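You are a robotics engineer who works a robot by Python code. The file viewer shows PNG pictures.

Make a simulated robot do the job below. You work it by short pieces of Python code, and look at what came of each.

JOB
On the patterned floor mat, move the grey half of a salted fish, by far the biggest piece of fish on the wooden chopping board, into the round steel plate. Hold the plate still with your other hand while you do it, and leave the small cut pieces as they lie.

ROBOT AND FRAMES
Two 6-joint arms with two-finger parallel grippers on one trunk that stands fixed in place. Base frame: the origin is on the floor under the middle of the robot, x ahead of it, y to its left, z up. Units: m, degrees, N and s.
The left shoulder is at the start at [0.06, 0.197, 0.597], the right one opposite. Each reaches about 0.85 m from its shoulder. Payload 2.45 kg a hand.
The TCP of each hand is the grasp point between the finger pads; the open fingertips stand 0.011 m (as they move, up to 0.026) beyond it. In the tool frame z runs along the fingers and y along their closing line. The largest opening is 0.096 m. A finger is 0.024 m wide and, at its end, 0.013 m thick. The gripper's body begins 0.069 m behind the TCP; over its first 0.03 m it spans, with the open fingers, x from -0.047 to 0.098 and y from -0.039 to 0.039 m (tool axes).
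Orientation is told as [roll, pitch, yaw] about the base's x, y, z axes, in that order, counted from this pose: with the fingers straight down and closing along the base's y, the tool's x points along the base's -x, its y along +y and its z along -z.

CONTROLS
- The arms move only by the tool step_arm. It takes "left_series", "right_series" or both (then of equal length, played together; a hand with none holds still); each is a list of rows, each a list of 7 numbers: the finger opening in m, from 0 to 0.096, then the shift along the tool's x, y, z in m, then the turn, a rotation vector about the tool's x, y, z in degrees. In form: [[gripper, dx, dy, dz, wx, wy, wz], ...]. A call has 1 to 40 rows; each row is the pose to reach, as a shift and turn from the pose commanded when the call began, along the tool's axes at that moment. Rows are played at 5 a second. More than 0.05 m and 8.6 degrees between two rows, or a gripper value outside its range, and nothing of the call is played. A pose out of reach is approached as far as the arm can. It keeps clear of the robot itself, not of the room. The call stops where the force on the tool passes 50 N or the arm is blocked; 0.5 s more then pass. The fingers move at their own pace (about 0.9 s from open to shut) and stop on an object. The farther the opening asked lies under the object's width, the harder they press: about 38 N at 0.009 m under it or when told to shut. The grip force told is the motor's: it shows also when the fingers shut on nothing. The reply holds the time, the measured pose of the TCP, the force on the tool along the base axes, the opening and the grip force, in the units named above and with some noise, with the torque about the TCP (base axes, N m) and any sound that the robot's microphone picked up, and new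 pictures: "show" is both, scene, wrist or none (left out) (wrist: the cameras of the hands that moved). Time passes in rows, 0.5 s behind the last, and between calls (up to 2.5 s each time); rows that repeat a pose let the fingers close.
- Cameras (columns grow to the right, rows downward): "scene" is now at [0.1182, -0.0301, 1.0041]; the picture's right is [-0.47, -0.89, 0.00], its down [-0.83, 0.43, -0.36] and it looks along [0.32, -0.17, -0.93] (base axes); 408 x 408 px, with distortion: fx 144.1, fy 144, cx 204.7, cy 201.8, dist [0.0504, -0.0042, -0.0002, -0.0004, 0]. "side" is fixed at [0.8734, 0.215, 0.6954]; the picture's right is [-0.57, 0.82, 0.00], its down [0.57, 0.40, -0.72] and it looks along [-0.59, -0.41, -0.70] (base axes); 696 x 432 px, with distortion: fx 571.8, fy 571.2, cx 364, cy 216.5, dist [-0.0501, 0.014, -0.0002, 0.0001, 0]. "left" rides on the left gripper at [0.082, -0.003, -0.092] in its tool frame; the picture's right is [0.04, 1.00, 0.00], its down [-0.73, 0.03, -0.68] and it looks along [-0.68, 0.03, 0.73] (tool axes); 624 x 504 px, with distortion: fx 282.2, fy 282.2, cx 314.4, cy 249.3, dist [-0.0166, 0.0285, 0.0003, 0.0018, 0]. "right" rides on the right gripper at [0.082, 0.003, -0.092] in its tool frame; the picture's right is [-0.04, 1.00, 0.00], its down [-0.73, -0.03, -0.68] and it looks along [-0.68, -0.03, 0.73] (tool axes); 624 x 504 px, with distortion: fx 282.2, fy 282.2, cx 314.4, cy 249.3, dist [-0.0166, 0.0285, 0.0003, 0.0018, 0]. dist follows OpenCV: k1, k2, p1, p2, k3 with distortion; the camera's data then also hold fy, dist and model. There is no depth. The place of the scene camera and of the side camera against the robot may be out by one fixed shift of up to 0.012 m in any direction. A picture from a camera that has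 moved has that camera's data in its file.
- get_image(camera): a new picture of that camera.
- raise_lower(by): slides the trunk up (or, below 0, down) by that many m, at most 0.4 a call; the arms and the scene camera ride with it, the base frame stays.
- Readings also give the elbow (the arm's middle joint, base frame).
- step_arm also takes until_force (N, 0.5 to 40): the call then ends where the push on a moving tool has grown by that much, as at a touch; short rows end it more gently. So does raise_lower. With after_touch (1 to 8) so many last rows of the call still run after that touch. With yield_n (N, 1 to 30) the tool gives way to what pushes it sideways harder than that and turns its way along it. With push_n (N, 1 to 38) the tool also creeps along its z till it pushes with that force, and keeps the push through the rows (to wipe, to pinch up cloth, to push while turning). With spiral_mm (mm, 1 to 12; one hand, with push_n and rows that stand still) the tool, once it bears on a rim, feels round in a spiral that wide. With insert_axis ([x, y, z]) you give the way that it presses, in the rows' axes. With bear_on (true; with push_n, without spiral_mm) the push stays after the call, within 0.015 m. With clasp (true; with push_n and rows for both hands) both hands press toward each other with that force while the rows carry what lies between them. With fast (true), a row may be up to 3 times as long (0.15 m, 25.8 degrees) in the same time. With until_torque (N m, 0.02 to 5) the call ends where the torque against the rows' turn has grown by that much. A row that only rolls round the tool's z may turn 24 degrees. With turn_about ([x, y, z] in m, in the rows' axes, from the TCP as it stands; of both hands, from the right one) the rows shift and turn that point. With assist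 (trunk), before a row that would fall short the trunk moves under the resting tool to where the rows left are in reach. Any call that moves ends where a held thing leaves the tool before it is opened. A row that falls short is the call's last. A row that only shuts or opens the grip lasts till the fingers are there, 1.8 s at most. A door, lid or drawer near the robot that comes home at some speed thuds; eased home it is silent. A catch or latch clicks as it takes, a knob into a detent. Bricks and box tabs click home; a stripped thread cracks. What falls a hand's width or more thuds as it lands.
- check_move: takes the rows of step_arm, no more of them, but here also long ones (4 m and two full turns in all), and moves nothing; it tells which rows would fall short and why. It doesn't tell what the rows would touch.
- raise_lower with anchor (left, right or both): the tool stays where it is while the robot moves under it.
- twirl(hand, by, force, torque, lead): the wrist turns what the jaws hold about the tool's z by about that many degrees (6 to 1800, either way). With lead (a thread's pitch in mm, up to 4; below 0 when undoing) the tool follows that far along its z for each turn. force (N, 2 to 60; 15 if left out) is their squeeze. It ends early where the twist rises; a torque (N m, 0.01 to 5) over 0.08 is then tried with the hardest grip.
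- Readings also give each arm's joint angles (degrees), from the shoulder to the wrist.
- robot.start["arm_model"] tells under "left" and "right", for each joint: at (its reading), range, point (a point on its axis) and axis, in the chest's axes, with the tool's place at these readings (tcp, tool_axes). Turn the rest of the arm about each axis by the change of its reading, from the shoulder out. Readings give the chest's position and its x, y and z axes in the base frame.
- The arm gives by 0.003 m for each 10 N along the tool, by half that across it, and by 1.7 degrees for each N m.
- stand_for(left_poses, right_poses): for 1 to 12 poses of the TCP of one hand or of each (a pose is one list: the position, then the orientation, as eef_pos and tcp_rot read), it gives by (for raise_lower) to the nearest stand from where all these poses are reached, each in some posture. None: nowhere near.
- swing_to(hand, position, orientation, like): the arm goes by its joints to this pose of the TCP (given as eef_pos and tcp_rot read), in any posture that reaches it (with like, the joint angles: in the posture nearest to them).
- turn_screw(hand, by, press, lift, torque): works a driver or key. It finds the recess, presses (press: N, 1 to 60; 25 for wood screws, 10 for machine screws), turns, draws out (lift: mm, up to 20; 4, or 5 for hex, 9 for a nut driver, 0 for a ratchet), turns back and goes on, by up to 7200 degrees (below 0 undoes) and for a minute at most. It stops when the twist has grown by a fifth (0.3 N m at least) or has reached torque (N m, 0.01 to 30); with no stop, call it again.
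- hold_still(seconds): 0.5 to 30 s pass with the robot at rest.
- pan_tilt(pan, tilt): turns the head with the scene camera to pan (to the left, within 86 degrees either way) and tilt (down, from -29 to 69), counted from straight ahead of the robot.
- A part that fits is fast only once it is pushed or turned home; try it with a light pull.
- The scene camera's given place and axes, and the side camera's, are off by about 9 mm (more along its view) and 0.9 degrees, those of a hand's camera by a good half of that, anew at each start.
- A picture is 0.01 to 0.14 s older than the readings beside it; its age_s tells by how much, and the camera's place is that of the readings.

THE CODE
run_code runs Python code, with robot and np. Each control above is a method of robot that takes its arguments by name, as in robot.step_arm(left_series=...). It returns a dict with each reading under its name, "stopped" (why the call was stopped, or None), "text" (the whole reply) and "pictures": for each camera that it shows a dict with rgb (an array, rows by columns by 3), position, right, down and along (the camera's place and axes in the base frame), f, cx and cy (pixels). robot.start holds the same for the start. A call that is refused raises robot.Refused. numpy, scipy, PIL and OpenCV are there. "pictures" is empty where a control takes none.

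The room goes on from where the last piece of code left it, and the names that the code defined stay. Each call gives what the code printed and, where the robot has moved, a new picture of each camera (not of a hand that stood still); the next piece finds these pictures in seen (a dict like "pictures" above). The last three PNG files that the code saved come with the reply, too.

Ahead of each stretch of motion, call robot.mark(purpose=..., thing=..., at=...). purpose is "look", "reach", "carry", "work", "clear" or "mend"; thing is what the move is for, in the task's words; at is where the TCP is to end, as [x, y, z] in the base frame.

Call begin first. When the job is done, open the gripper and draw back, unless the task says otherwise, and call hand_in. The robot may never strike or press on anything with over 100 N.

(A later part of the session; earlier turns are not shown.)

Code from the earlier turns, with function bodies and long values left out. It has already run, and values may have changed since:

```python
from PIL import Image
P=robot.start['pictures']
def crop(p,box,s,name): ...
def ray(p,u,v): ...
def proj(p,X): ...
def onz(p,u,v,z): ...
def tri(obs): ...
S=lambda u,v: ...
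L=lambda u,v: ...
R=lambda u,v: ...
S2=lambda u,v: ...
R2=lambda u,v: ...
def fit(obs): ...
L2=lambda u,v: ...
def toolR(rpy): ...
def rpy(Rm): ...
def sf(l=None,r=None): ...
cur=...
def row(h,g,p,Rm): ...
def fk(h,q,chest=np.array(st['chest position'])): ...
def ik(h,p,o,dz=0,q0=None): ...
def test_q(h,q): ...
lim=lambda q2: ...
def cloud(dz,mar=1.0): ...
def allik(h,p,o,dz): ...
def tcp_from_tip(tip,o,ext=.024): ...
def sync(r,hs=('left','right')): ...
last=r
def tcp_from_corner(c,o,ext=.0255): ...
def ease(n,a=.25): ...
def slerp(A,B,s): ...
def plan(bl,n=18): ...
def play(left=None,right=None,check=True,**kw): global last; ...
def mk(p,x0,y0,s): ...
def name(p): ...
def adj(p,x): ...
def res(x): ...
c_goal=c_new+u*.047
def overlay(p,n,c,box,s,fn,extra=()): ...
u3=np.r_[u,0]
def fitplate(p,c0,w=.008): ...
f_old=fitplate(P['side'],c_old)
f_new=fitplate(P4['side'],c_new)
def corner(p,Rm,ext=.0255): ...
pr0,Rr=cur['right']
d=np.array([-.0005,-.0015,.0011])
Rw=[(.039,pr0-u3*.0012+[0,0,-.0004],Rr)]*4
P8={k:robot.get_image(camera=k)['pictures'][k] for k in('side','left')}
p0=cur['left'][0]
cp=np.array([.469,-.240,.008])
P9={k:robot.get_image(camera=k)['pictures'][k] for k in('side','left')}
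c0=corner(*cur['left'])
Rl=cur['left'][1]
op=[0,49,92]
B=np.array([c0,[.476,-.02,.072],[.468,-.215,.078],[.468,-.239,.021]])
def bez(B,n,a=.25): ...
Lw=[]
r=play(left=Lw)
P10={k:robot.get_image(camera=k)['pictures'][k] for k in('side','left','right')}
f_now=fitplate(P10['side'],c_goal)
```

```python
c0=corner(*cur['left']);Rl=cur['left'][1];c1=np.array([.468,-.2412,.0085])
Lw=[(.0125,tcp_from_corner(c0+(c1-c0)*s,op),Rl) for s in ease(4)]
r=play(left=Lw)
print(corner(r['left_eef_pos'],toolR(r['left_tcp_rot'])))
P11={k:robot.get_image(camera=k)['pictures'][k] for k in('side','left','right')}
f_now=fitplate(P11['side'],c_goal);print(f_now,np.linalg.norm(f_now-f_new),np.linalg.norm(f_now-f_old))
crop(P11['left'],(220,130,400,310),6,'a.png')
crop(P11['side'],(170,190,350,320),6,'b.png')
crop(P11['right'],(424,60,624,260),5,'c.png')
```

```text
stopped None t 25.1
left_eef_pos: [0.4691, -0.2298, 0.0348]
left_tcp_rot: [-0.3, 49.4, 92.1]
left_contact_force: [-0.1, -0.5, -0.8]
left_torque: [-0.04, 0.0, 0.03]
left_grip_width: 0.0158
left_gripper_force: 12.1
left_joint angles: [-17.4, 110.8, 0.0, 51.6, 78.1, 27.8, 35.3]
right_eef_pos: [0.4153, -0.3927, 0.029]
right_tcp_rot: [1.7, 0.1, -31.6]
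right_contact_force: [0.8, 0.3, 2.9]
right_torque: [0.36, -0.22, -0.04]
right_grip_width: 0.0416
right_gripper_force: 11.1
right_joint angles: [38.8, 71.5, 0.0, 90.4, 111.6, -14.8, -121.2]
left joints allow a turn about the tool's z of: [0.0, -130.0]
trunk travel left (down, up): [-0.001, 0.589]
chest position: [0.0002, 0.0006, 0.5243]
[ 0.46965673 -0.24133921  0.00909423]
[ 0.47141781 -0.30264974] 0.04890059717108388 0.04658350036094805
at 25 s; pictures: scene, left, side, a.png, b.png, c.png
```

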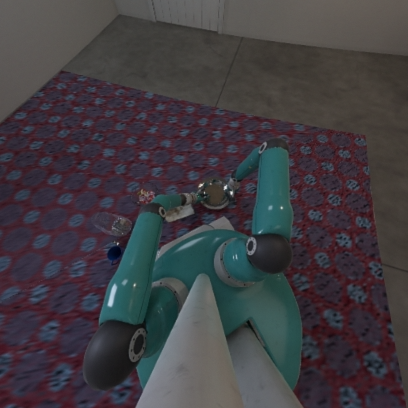

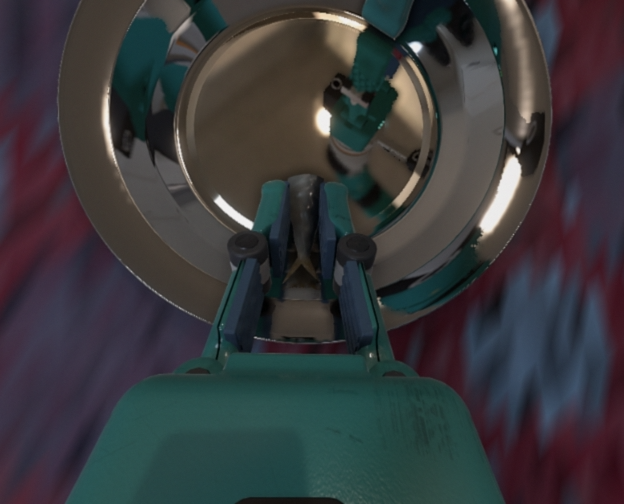

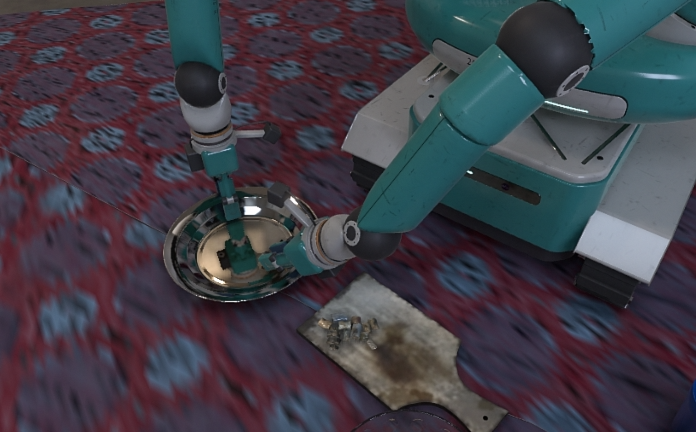

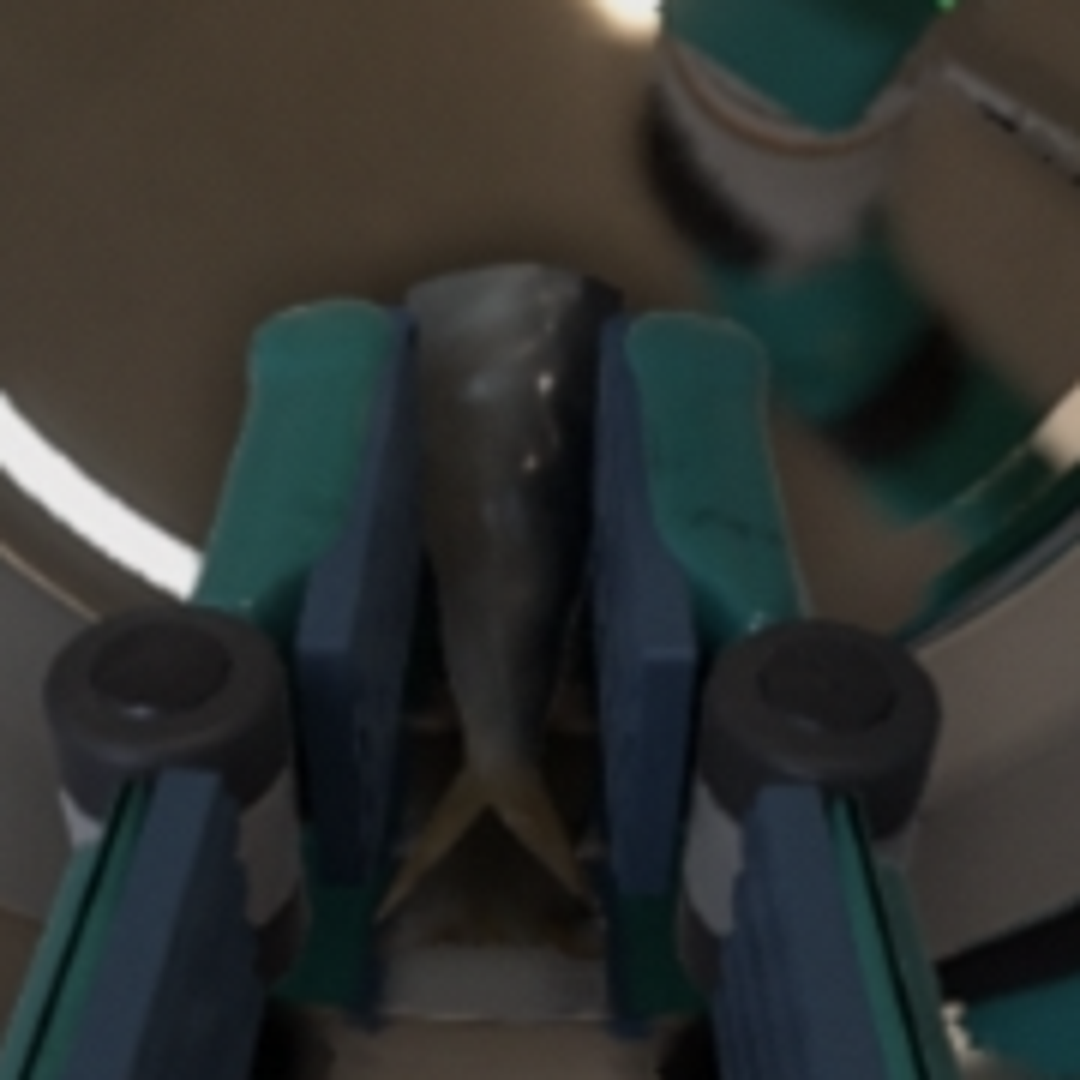

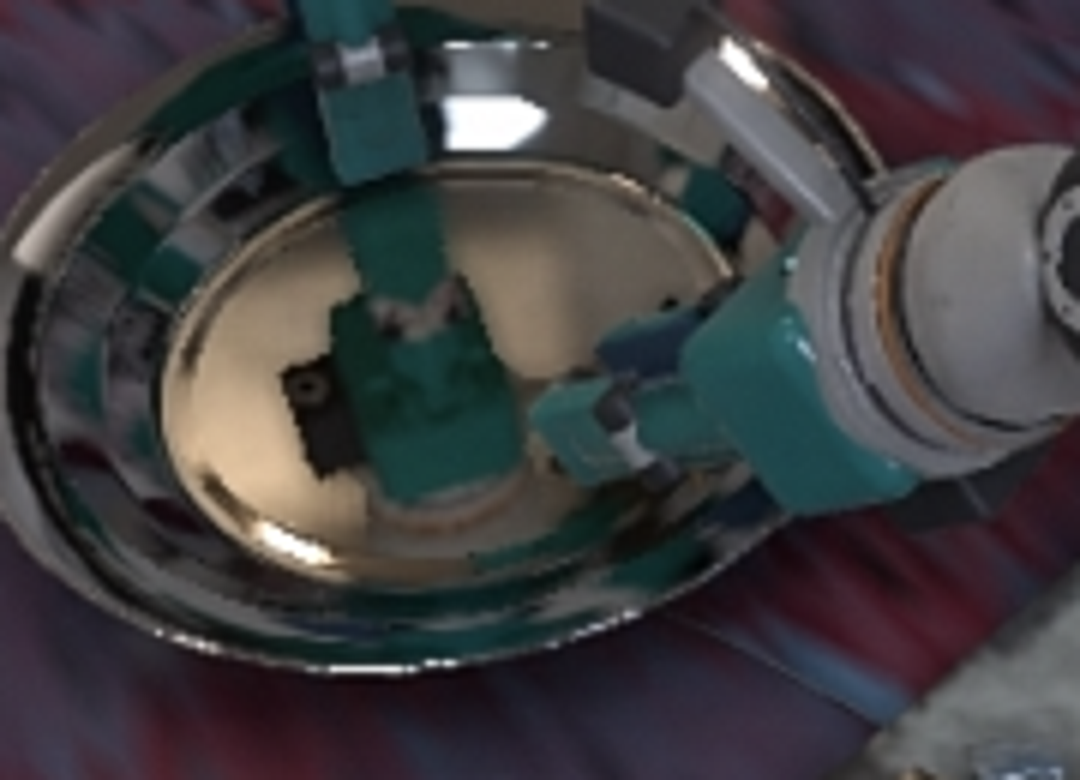

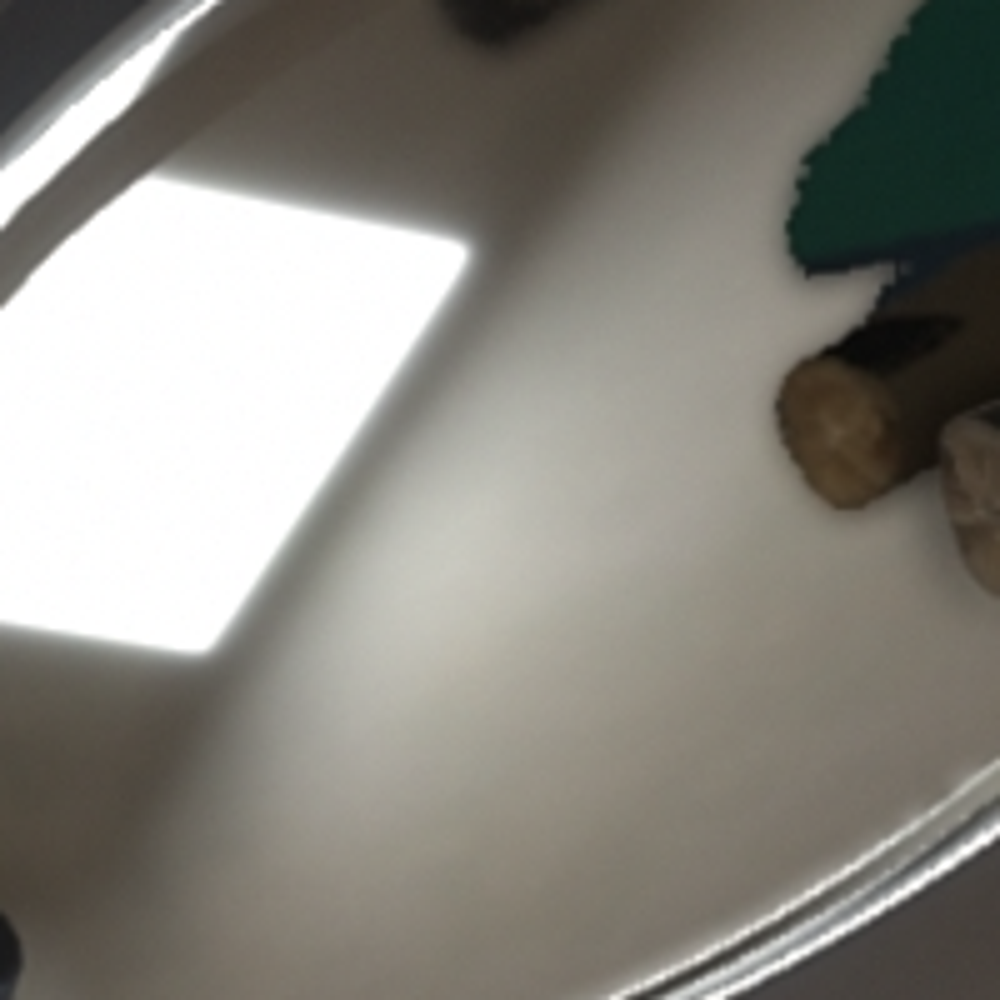

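```python
c0=corner(*cur['left']);Rl=cur['left'][1];c1=c0+[0,.0004,-.002]
Lw=[(g,tcp_from_corner(c1,op),Rl) for g in(.0125,.020,.027,.032)]
B=np.array([c1,c1+[0,.005,.05],[.465,-.19,.10],[.46,-.12,.125]])
path=bez(B,10)
Lw+=[(.032 if c[2]<.04 else min(.07,.032+.05*s),tcp_from_corner(c,op),Rl) for s,c in path]
robot.mark(purpose='clear',thing='grey half of the salted fish',at=list(map(float,Lw[-1][1])))
r=play(left=Lw)
P12={k:robot.get_image(camera=k)['pictures'][k] for k in('side','left','right')}
f_now=fitplate(P12['side'],c_goal);print(f_now,np.linalg.norm(f_now-f_new),np.linalg.norm(f_now-f_old))
crop(P12['left'],(200,0,420,200),5,'a.png')
crop(P12['side'],(150,180,340,320),6,'b.png')
```

```text
stopped None t 28.3
left_eef_pos: [0.4588, -0.108, 0.1501]
left_tcp_rot: [-0.5, 49.0, 92.1]
left_contact_force: [0.3, 0.2, 0.4]
left_torque: [-0.01, -0.01, -0.02]
left_grip_width: 0.0696
left_gripper_force: 0.1
left_joint angles: [-7.6, 80.6, 0.0, 94.8, 93.3, 28.4, 7.4]
right_eef_pos: [0.4153, -0.3928, 0.029]
right_tcp_rot: [1.7, 0.1, -31.6]
right_contact_force: [0.3, 0.4, 2.9]
right_torque: [0.39, -0.25, -0.04]
right_grip_width: 0.0416
right_gripper_force: 11.0
right_joint angles: [38.8, 71.5, 0.0, 90.4, 111.7, -14.9, -121.2]
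left joints allow a turn about the tool's z of: [180.0, -160.0]
trunk travel left (down, up): [-0.001, 0.589]
chest position: [0.0002, 0.0006, 0.5242]
[ 0.47141781 -0.30264974] 0.04890059717108388 0.04658350036094805
at 28 s; pictures: scene, left, side, a.png, b.png
```

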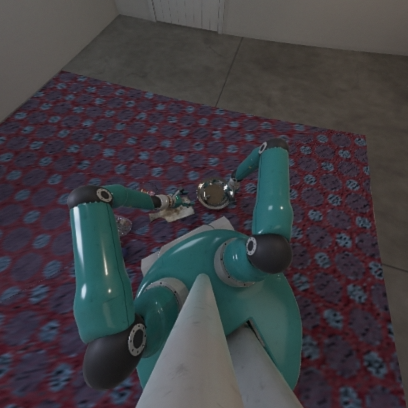

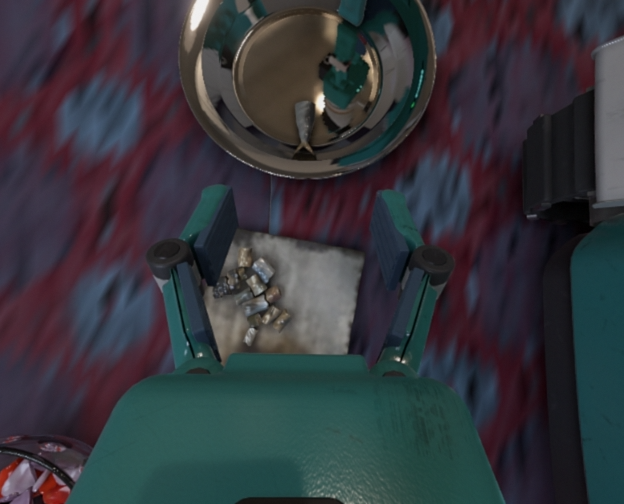

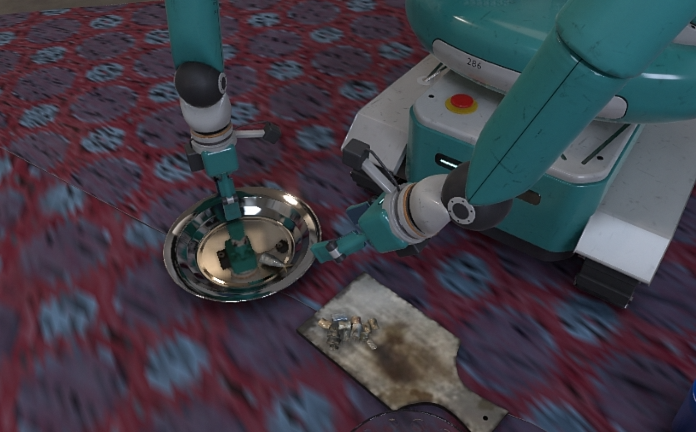

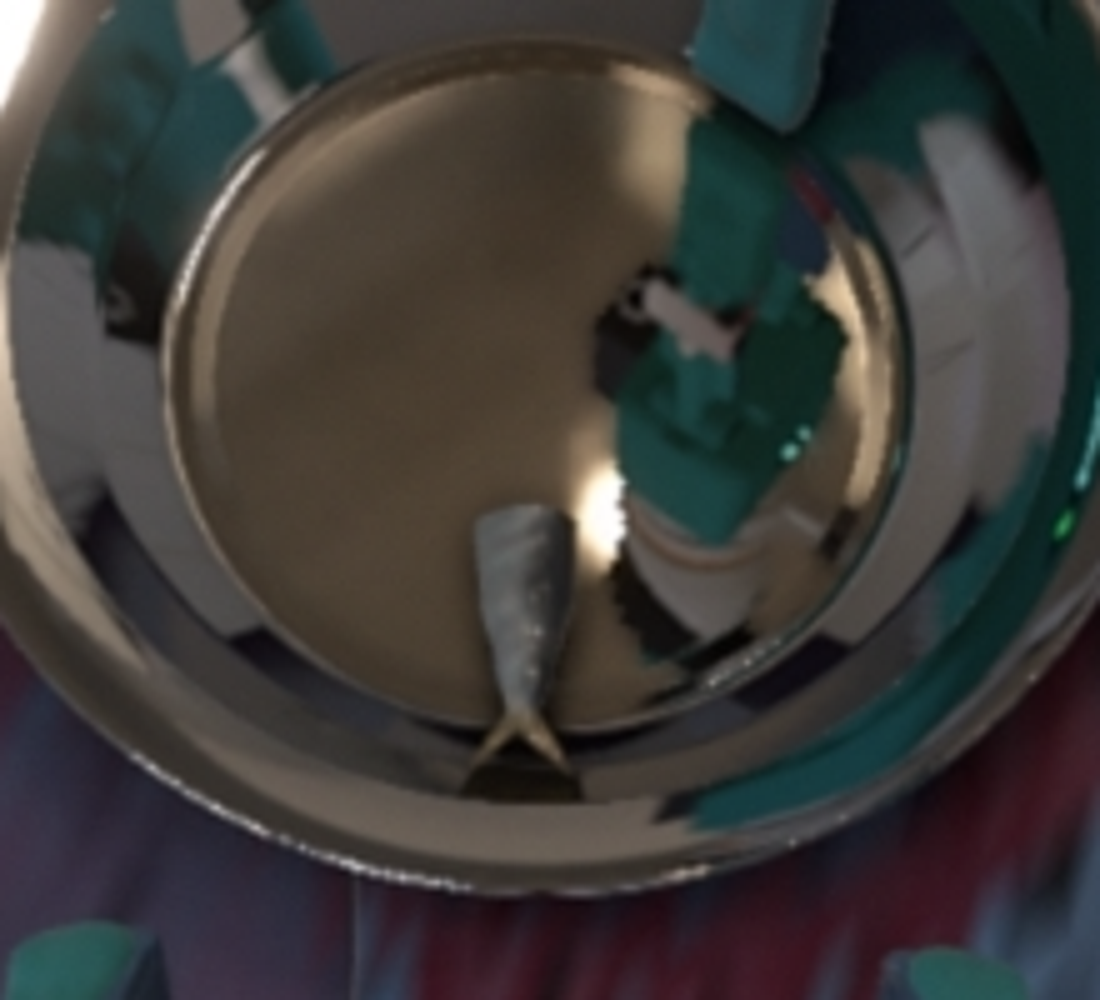

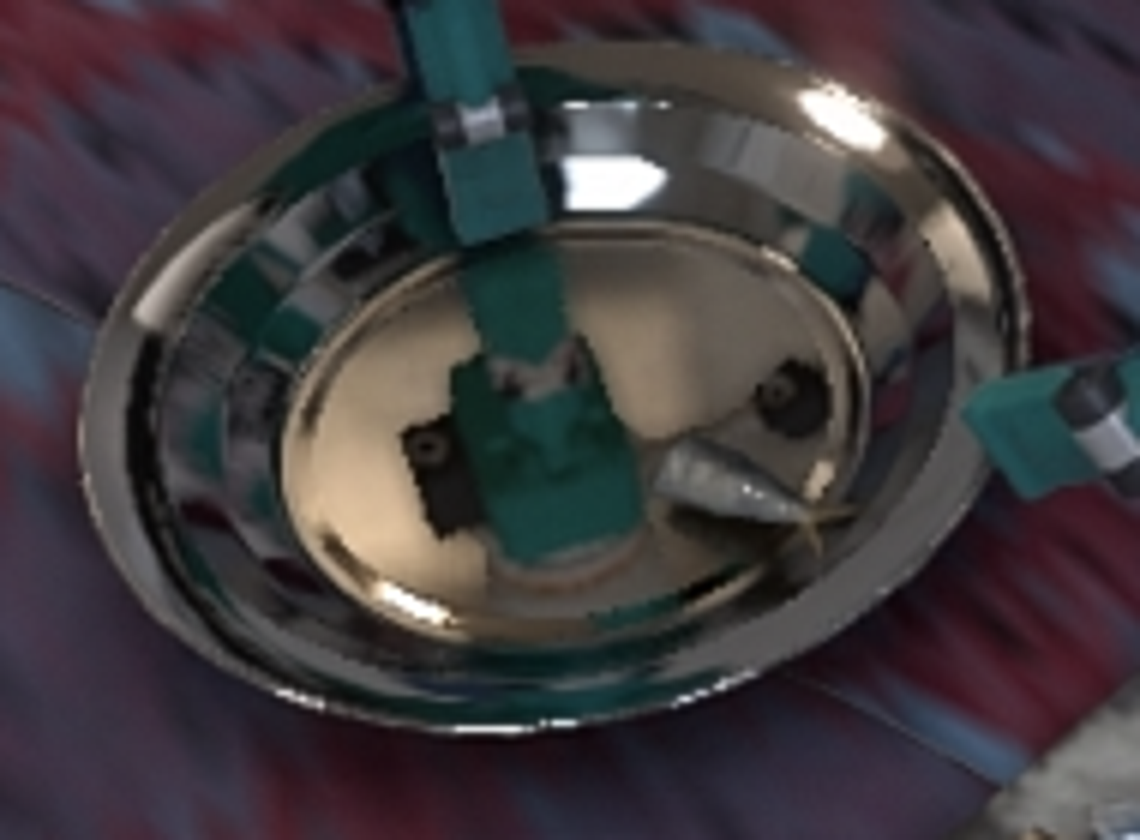

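```python
p0,Rr=cur['right']
Rw=[(g,p0,Rr) for g in(.046,.054,.062)]
Rw+=[(.062 if s<.4 else .062+.03*(s-.3),p0+[0,0,.115*s],Rr) for s in ease(8)]
robot.mark(purpose='clear',thing='round steel plate',at=list(map(float,Rw[-1][1])))
r=play(right=Rw)
P13={k:robot.get_image(camera=k)['pictures'][k] for k in('side','left','right')}
f_now=fitplate(P13['side'],c_goal);print(f_now,np.linalg.norm(f_now-f_new),np.linalg.norm(f_now-f_old))
im=np.vstack([P['side']['rgb'][170:432,140:520],P13['side']['rgb'][170:432,140:520]])
Image.fromarray(im).resize((380*3,524*3),Image.BICUBIC).save('a.png')
```

```text
stopped None t 31.5
left_eef_pos: [0.4588, -0.1082, 0.1498]
left_tcp_rot: [-0.5, 49.0, 92.1]
left_contact_force: [-0.7, 0.7, -0.2]
left_torque: [0.01, 0.0, -0.03]
left_grip_width: 0.0696
left_gripper_force: 0.0
left_joint angles: [-7.6, 80.6, 0.0, 94.7, 93.1, 28.4, 7.6]
right_eef_pos: [0.4163, -0.3908, 0.143]
right_tcp_rot: [0.9, -0.1, -31.9]
right_contact_force: [-0.6, -0.3, -0.1]
right_torque: [0.03, 0.03, 0.04]
right_grip_width: 0.0821
right_gripper_force: 0.1
right_joint angles: [34.2, 53.4, 0.0, 105.1, 121.4, -18.4, -126.9]
right joints allow a turn about the tool's z of: [300.0, -40.0]
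trunk travel left (down, up): [-0.001, 0.589]
chest position: [0.0003, 0.0005, 0.5242]
[ 0.47141781 -0.30264974] 0.04890059717108388 0.04658350036094805
at 31 s; pictures: scene, right, side, a.png
```

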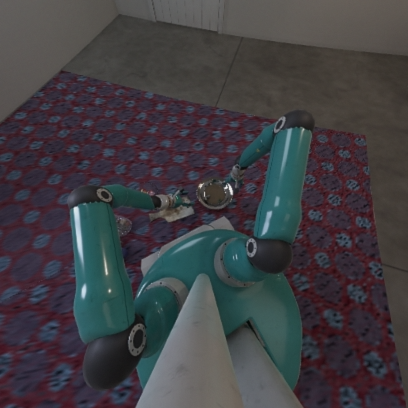

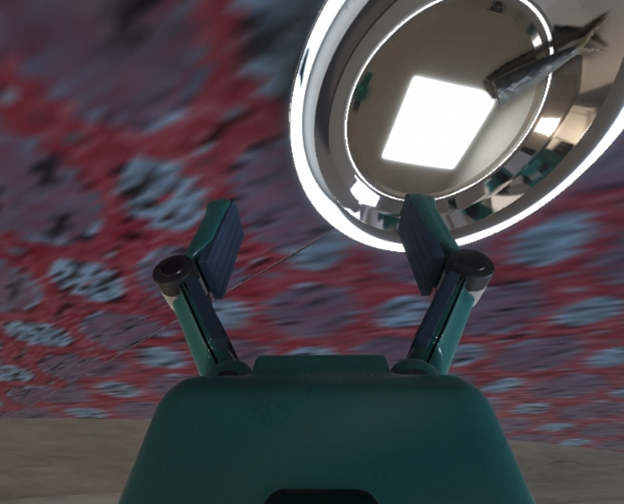

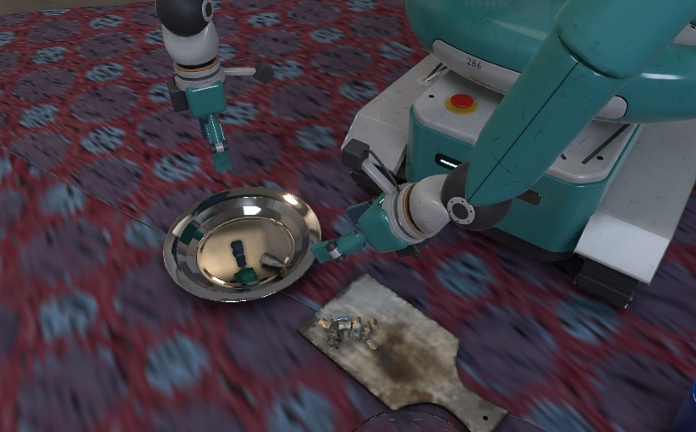

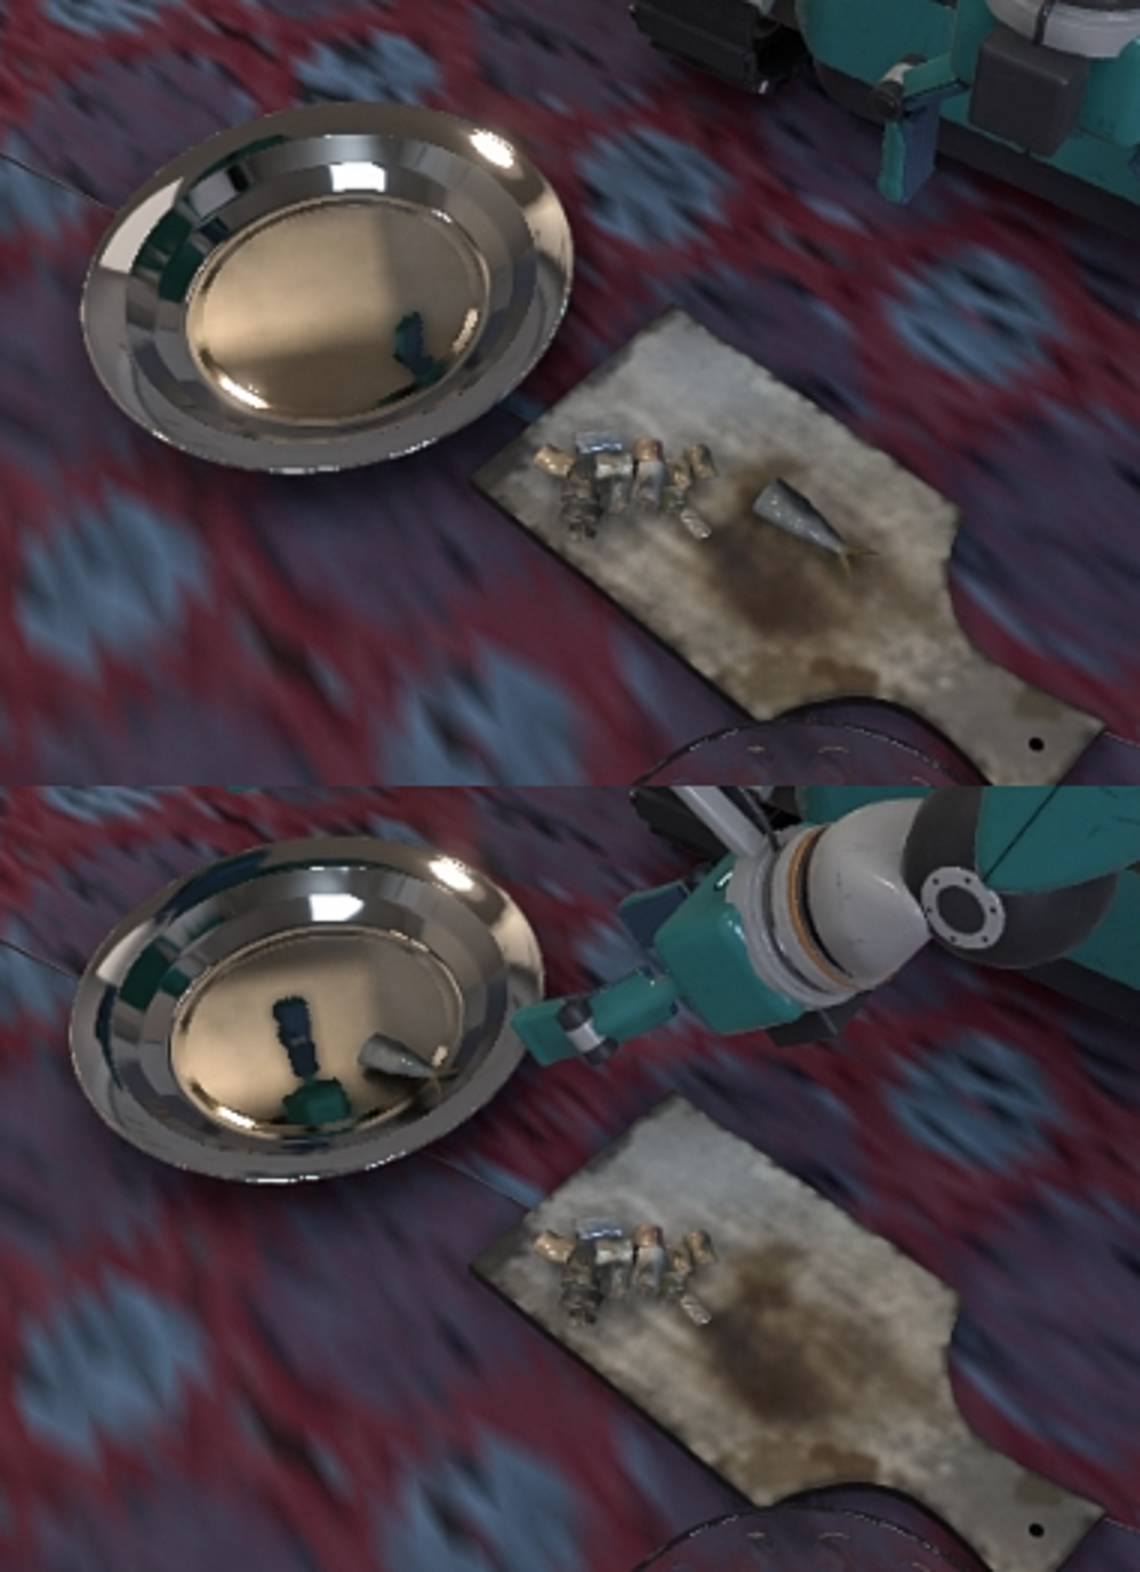

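Request:
hand_in()

```text
Handed in.
```

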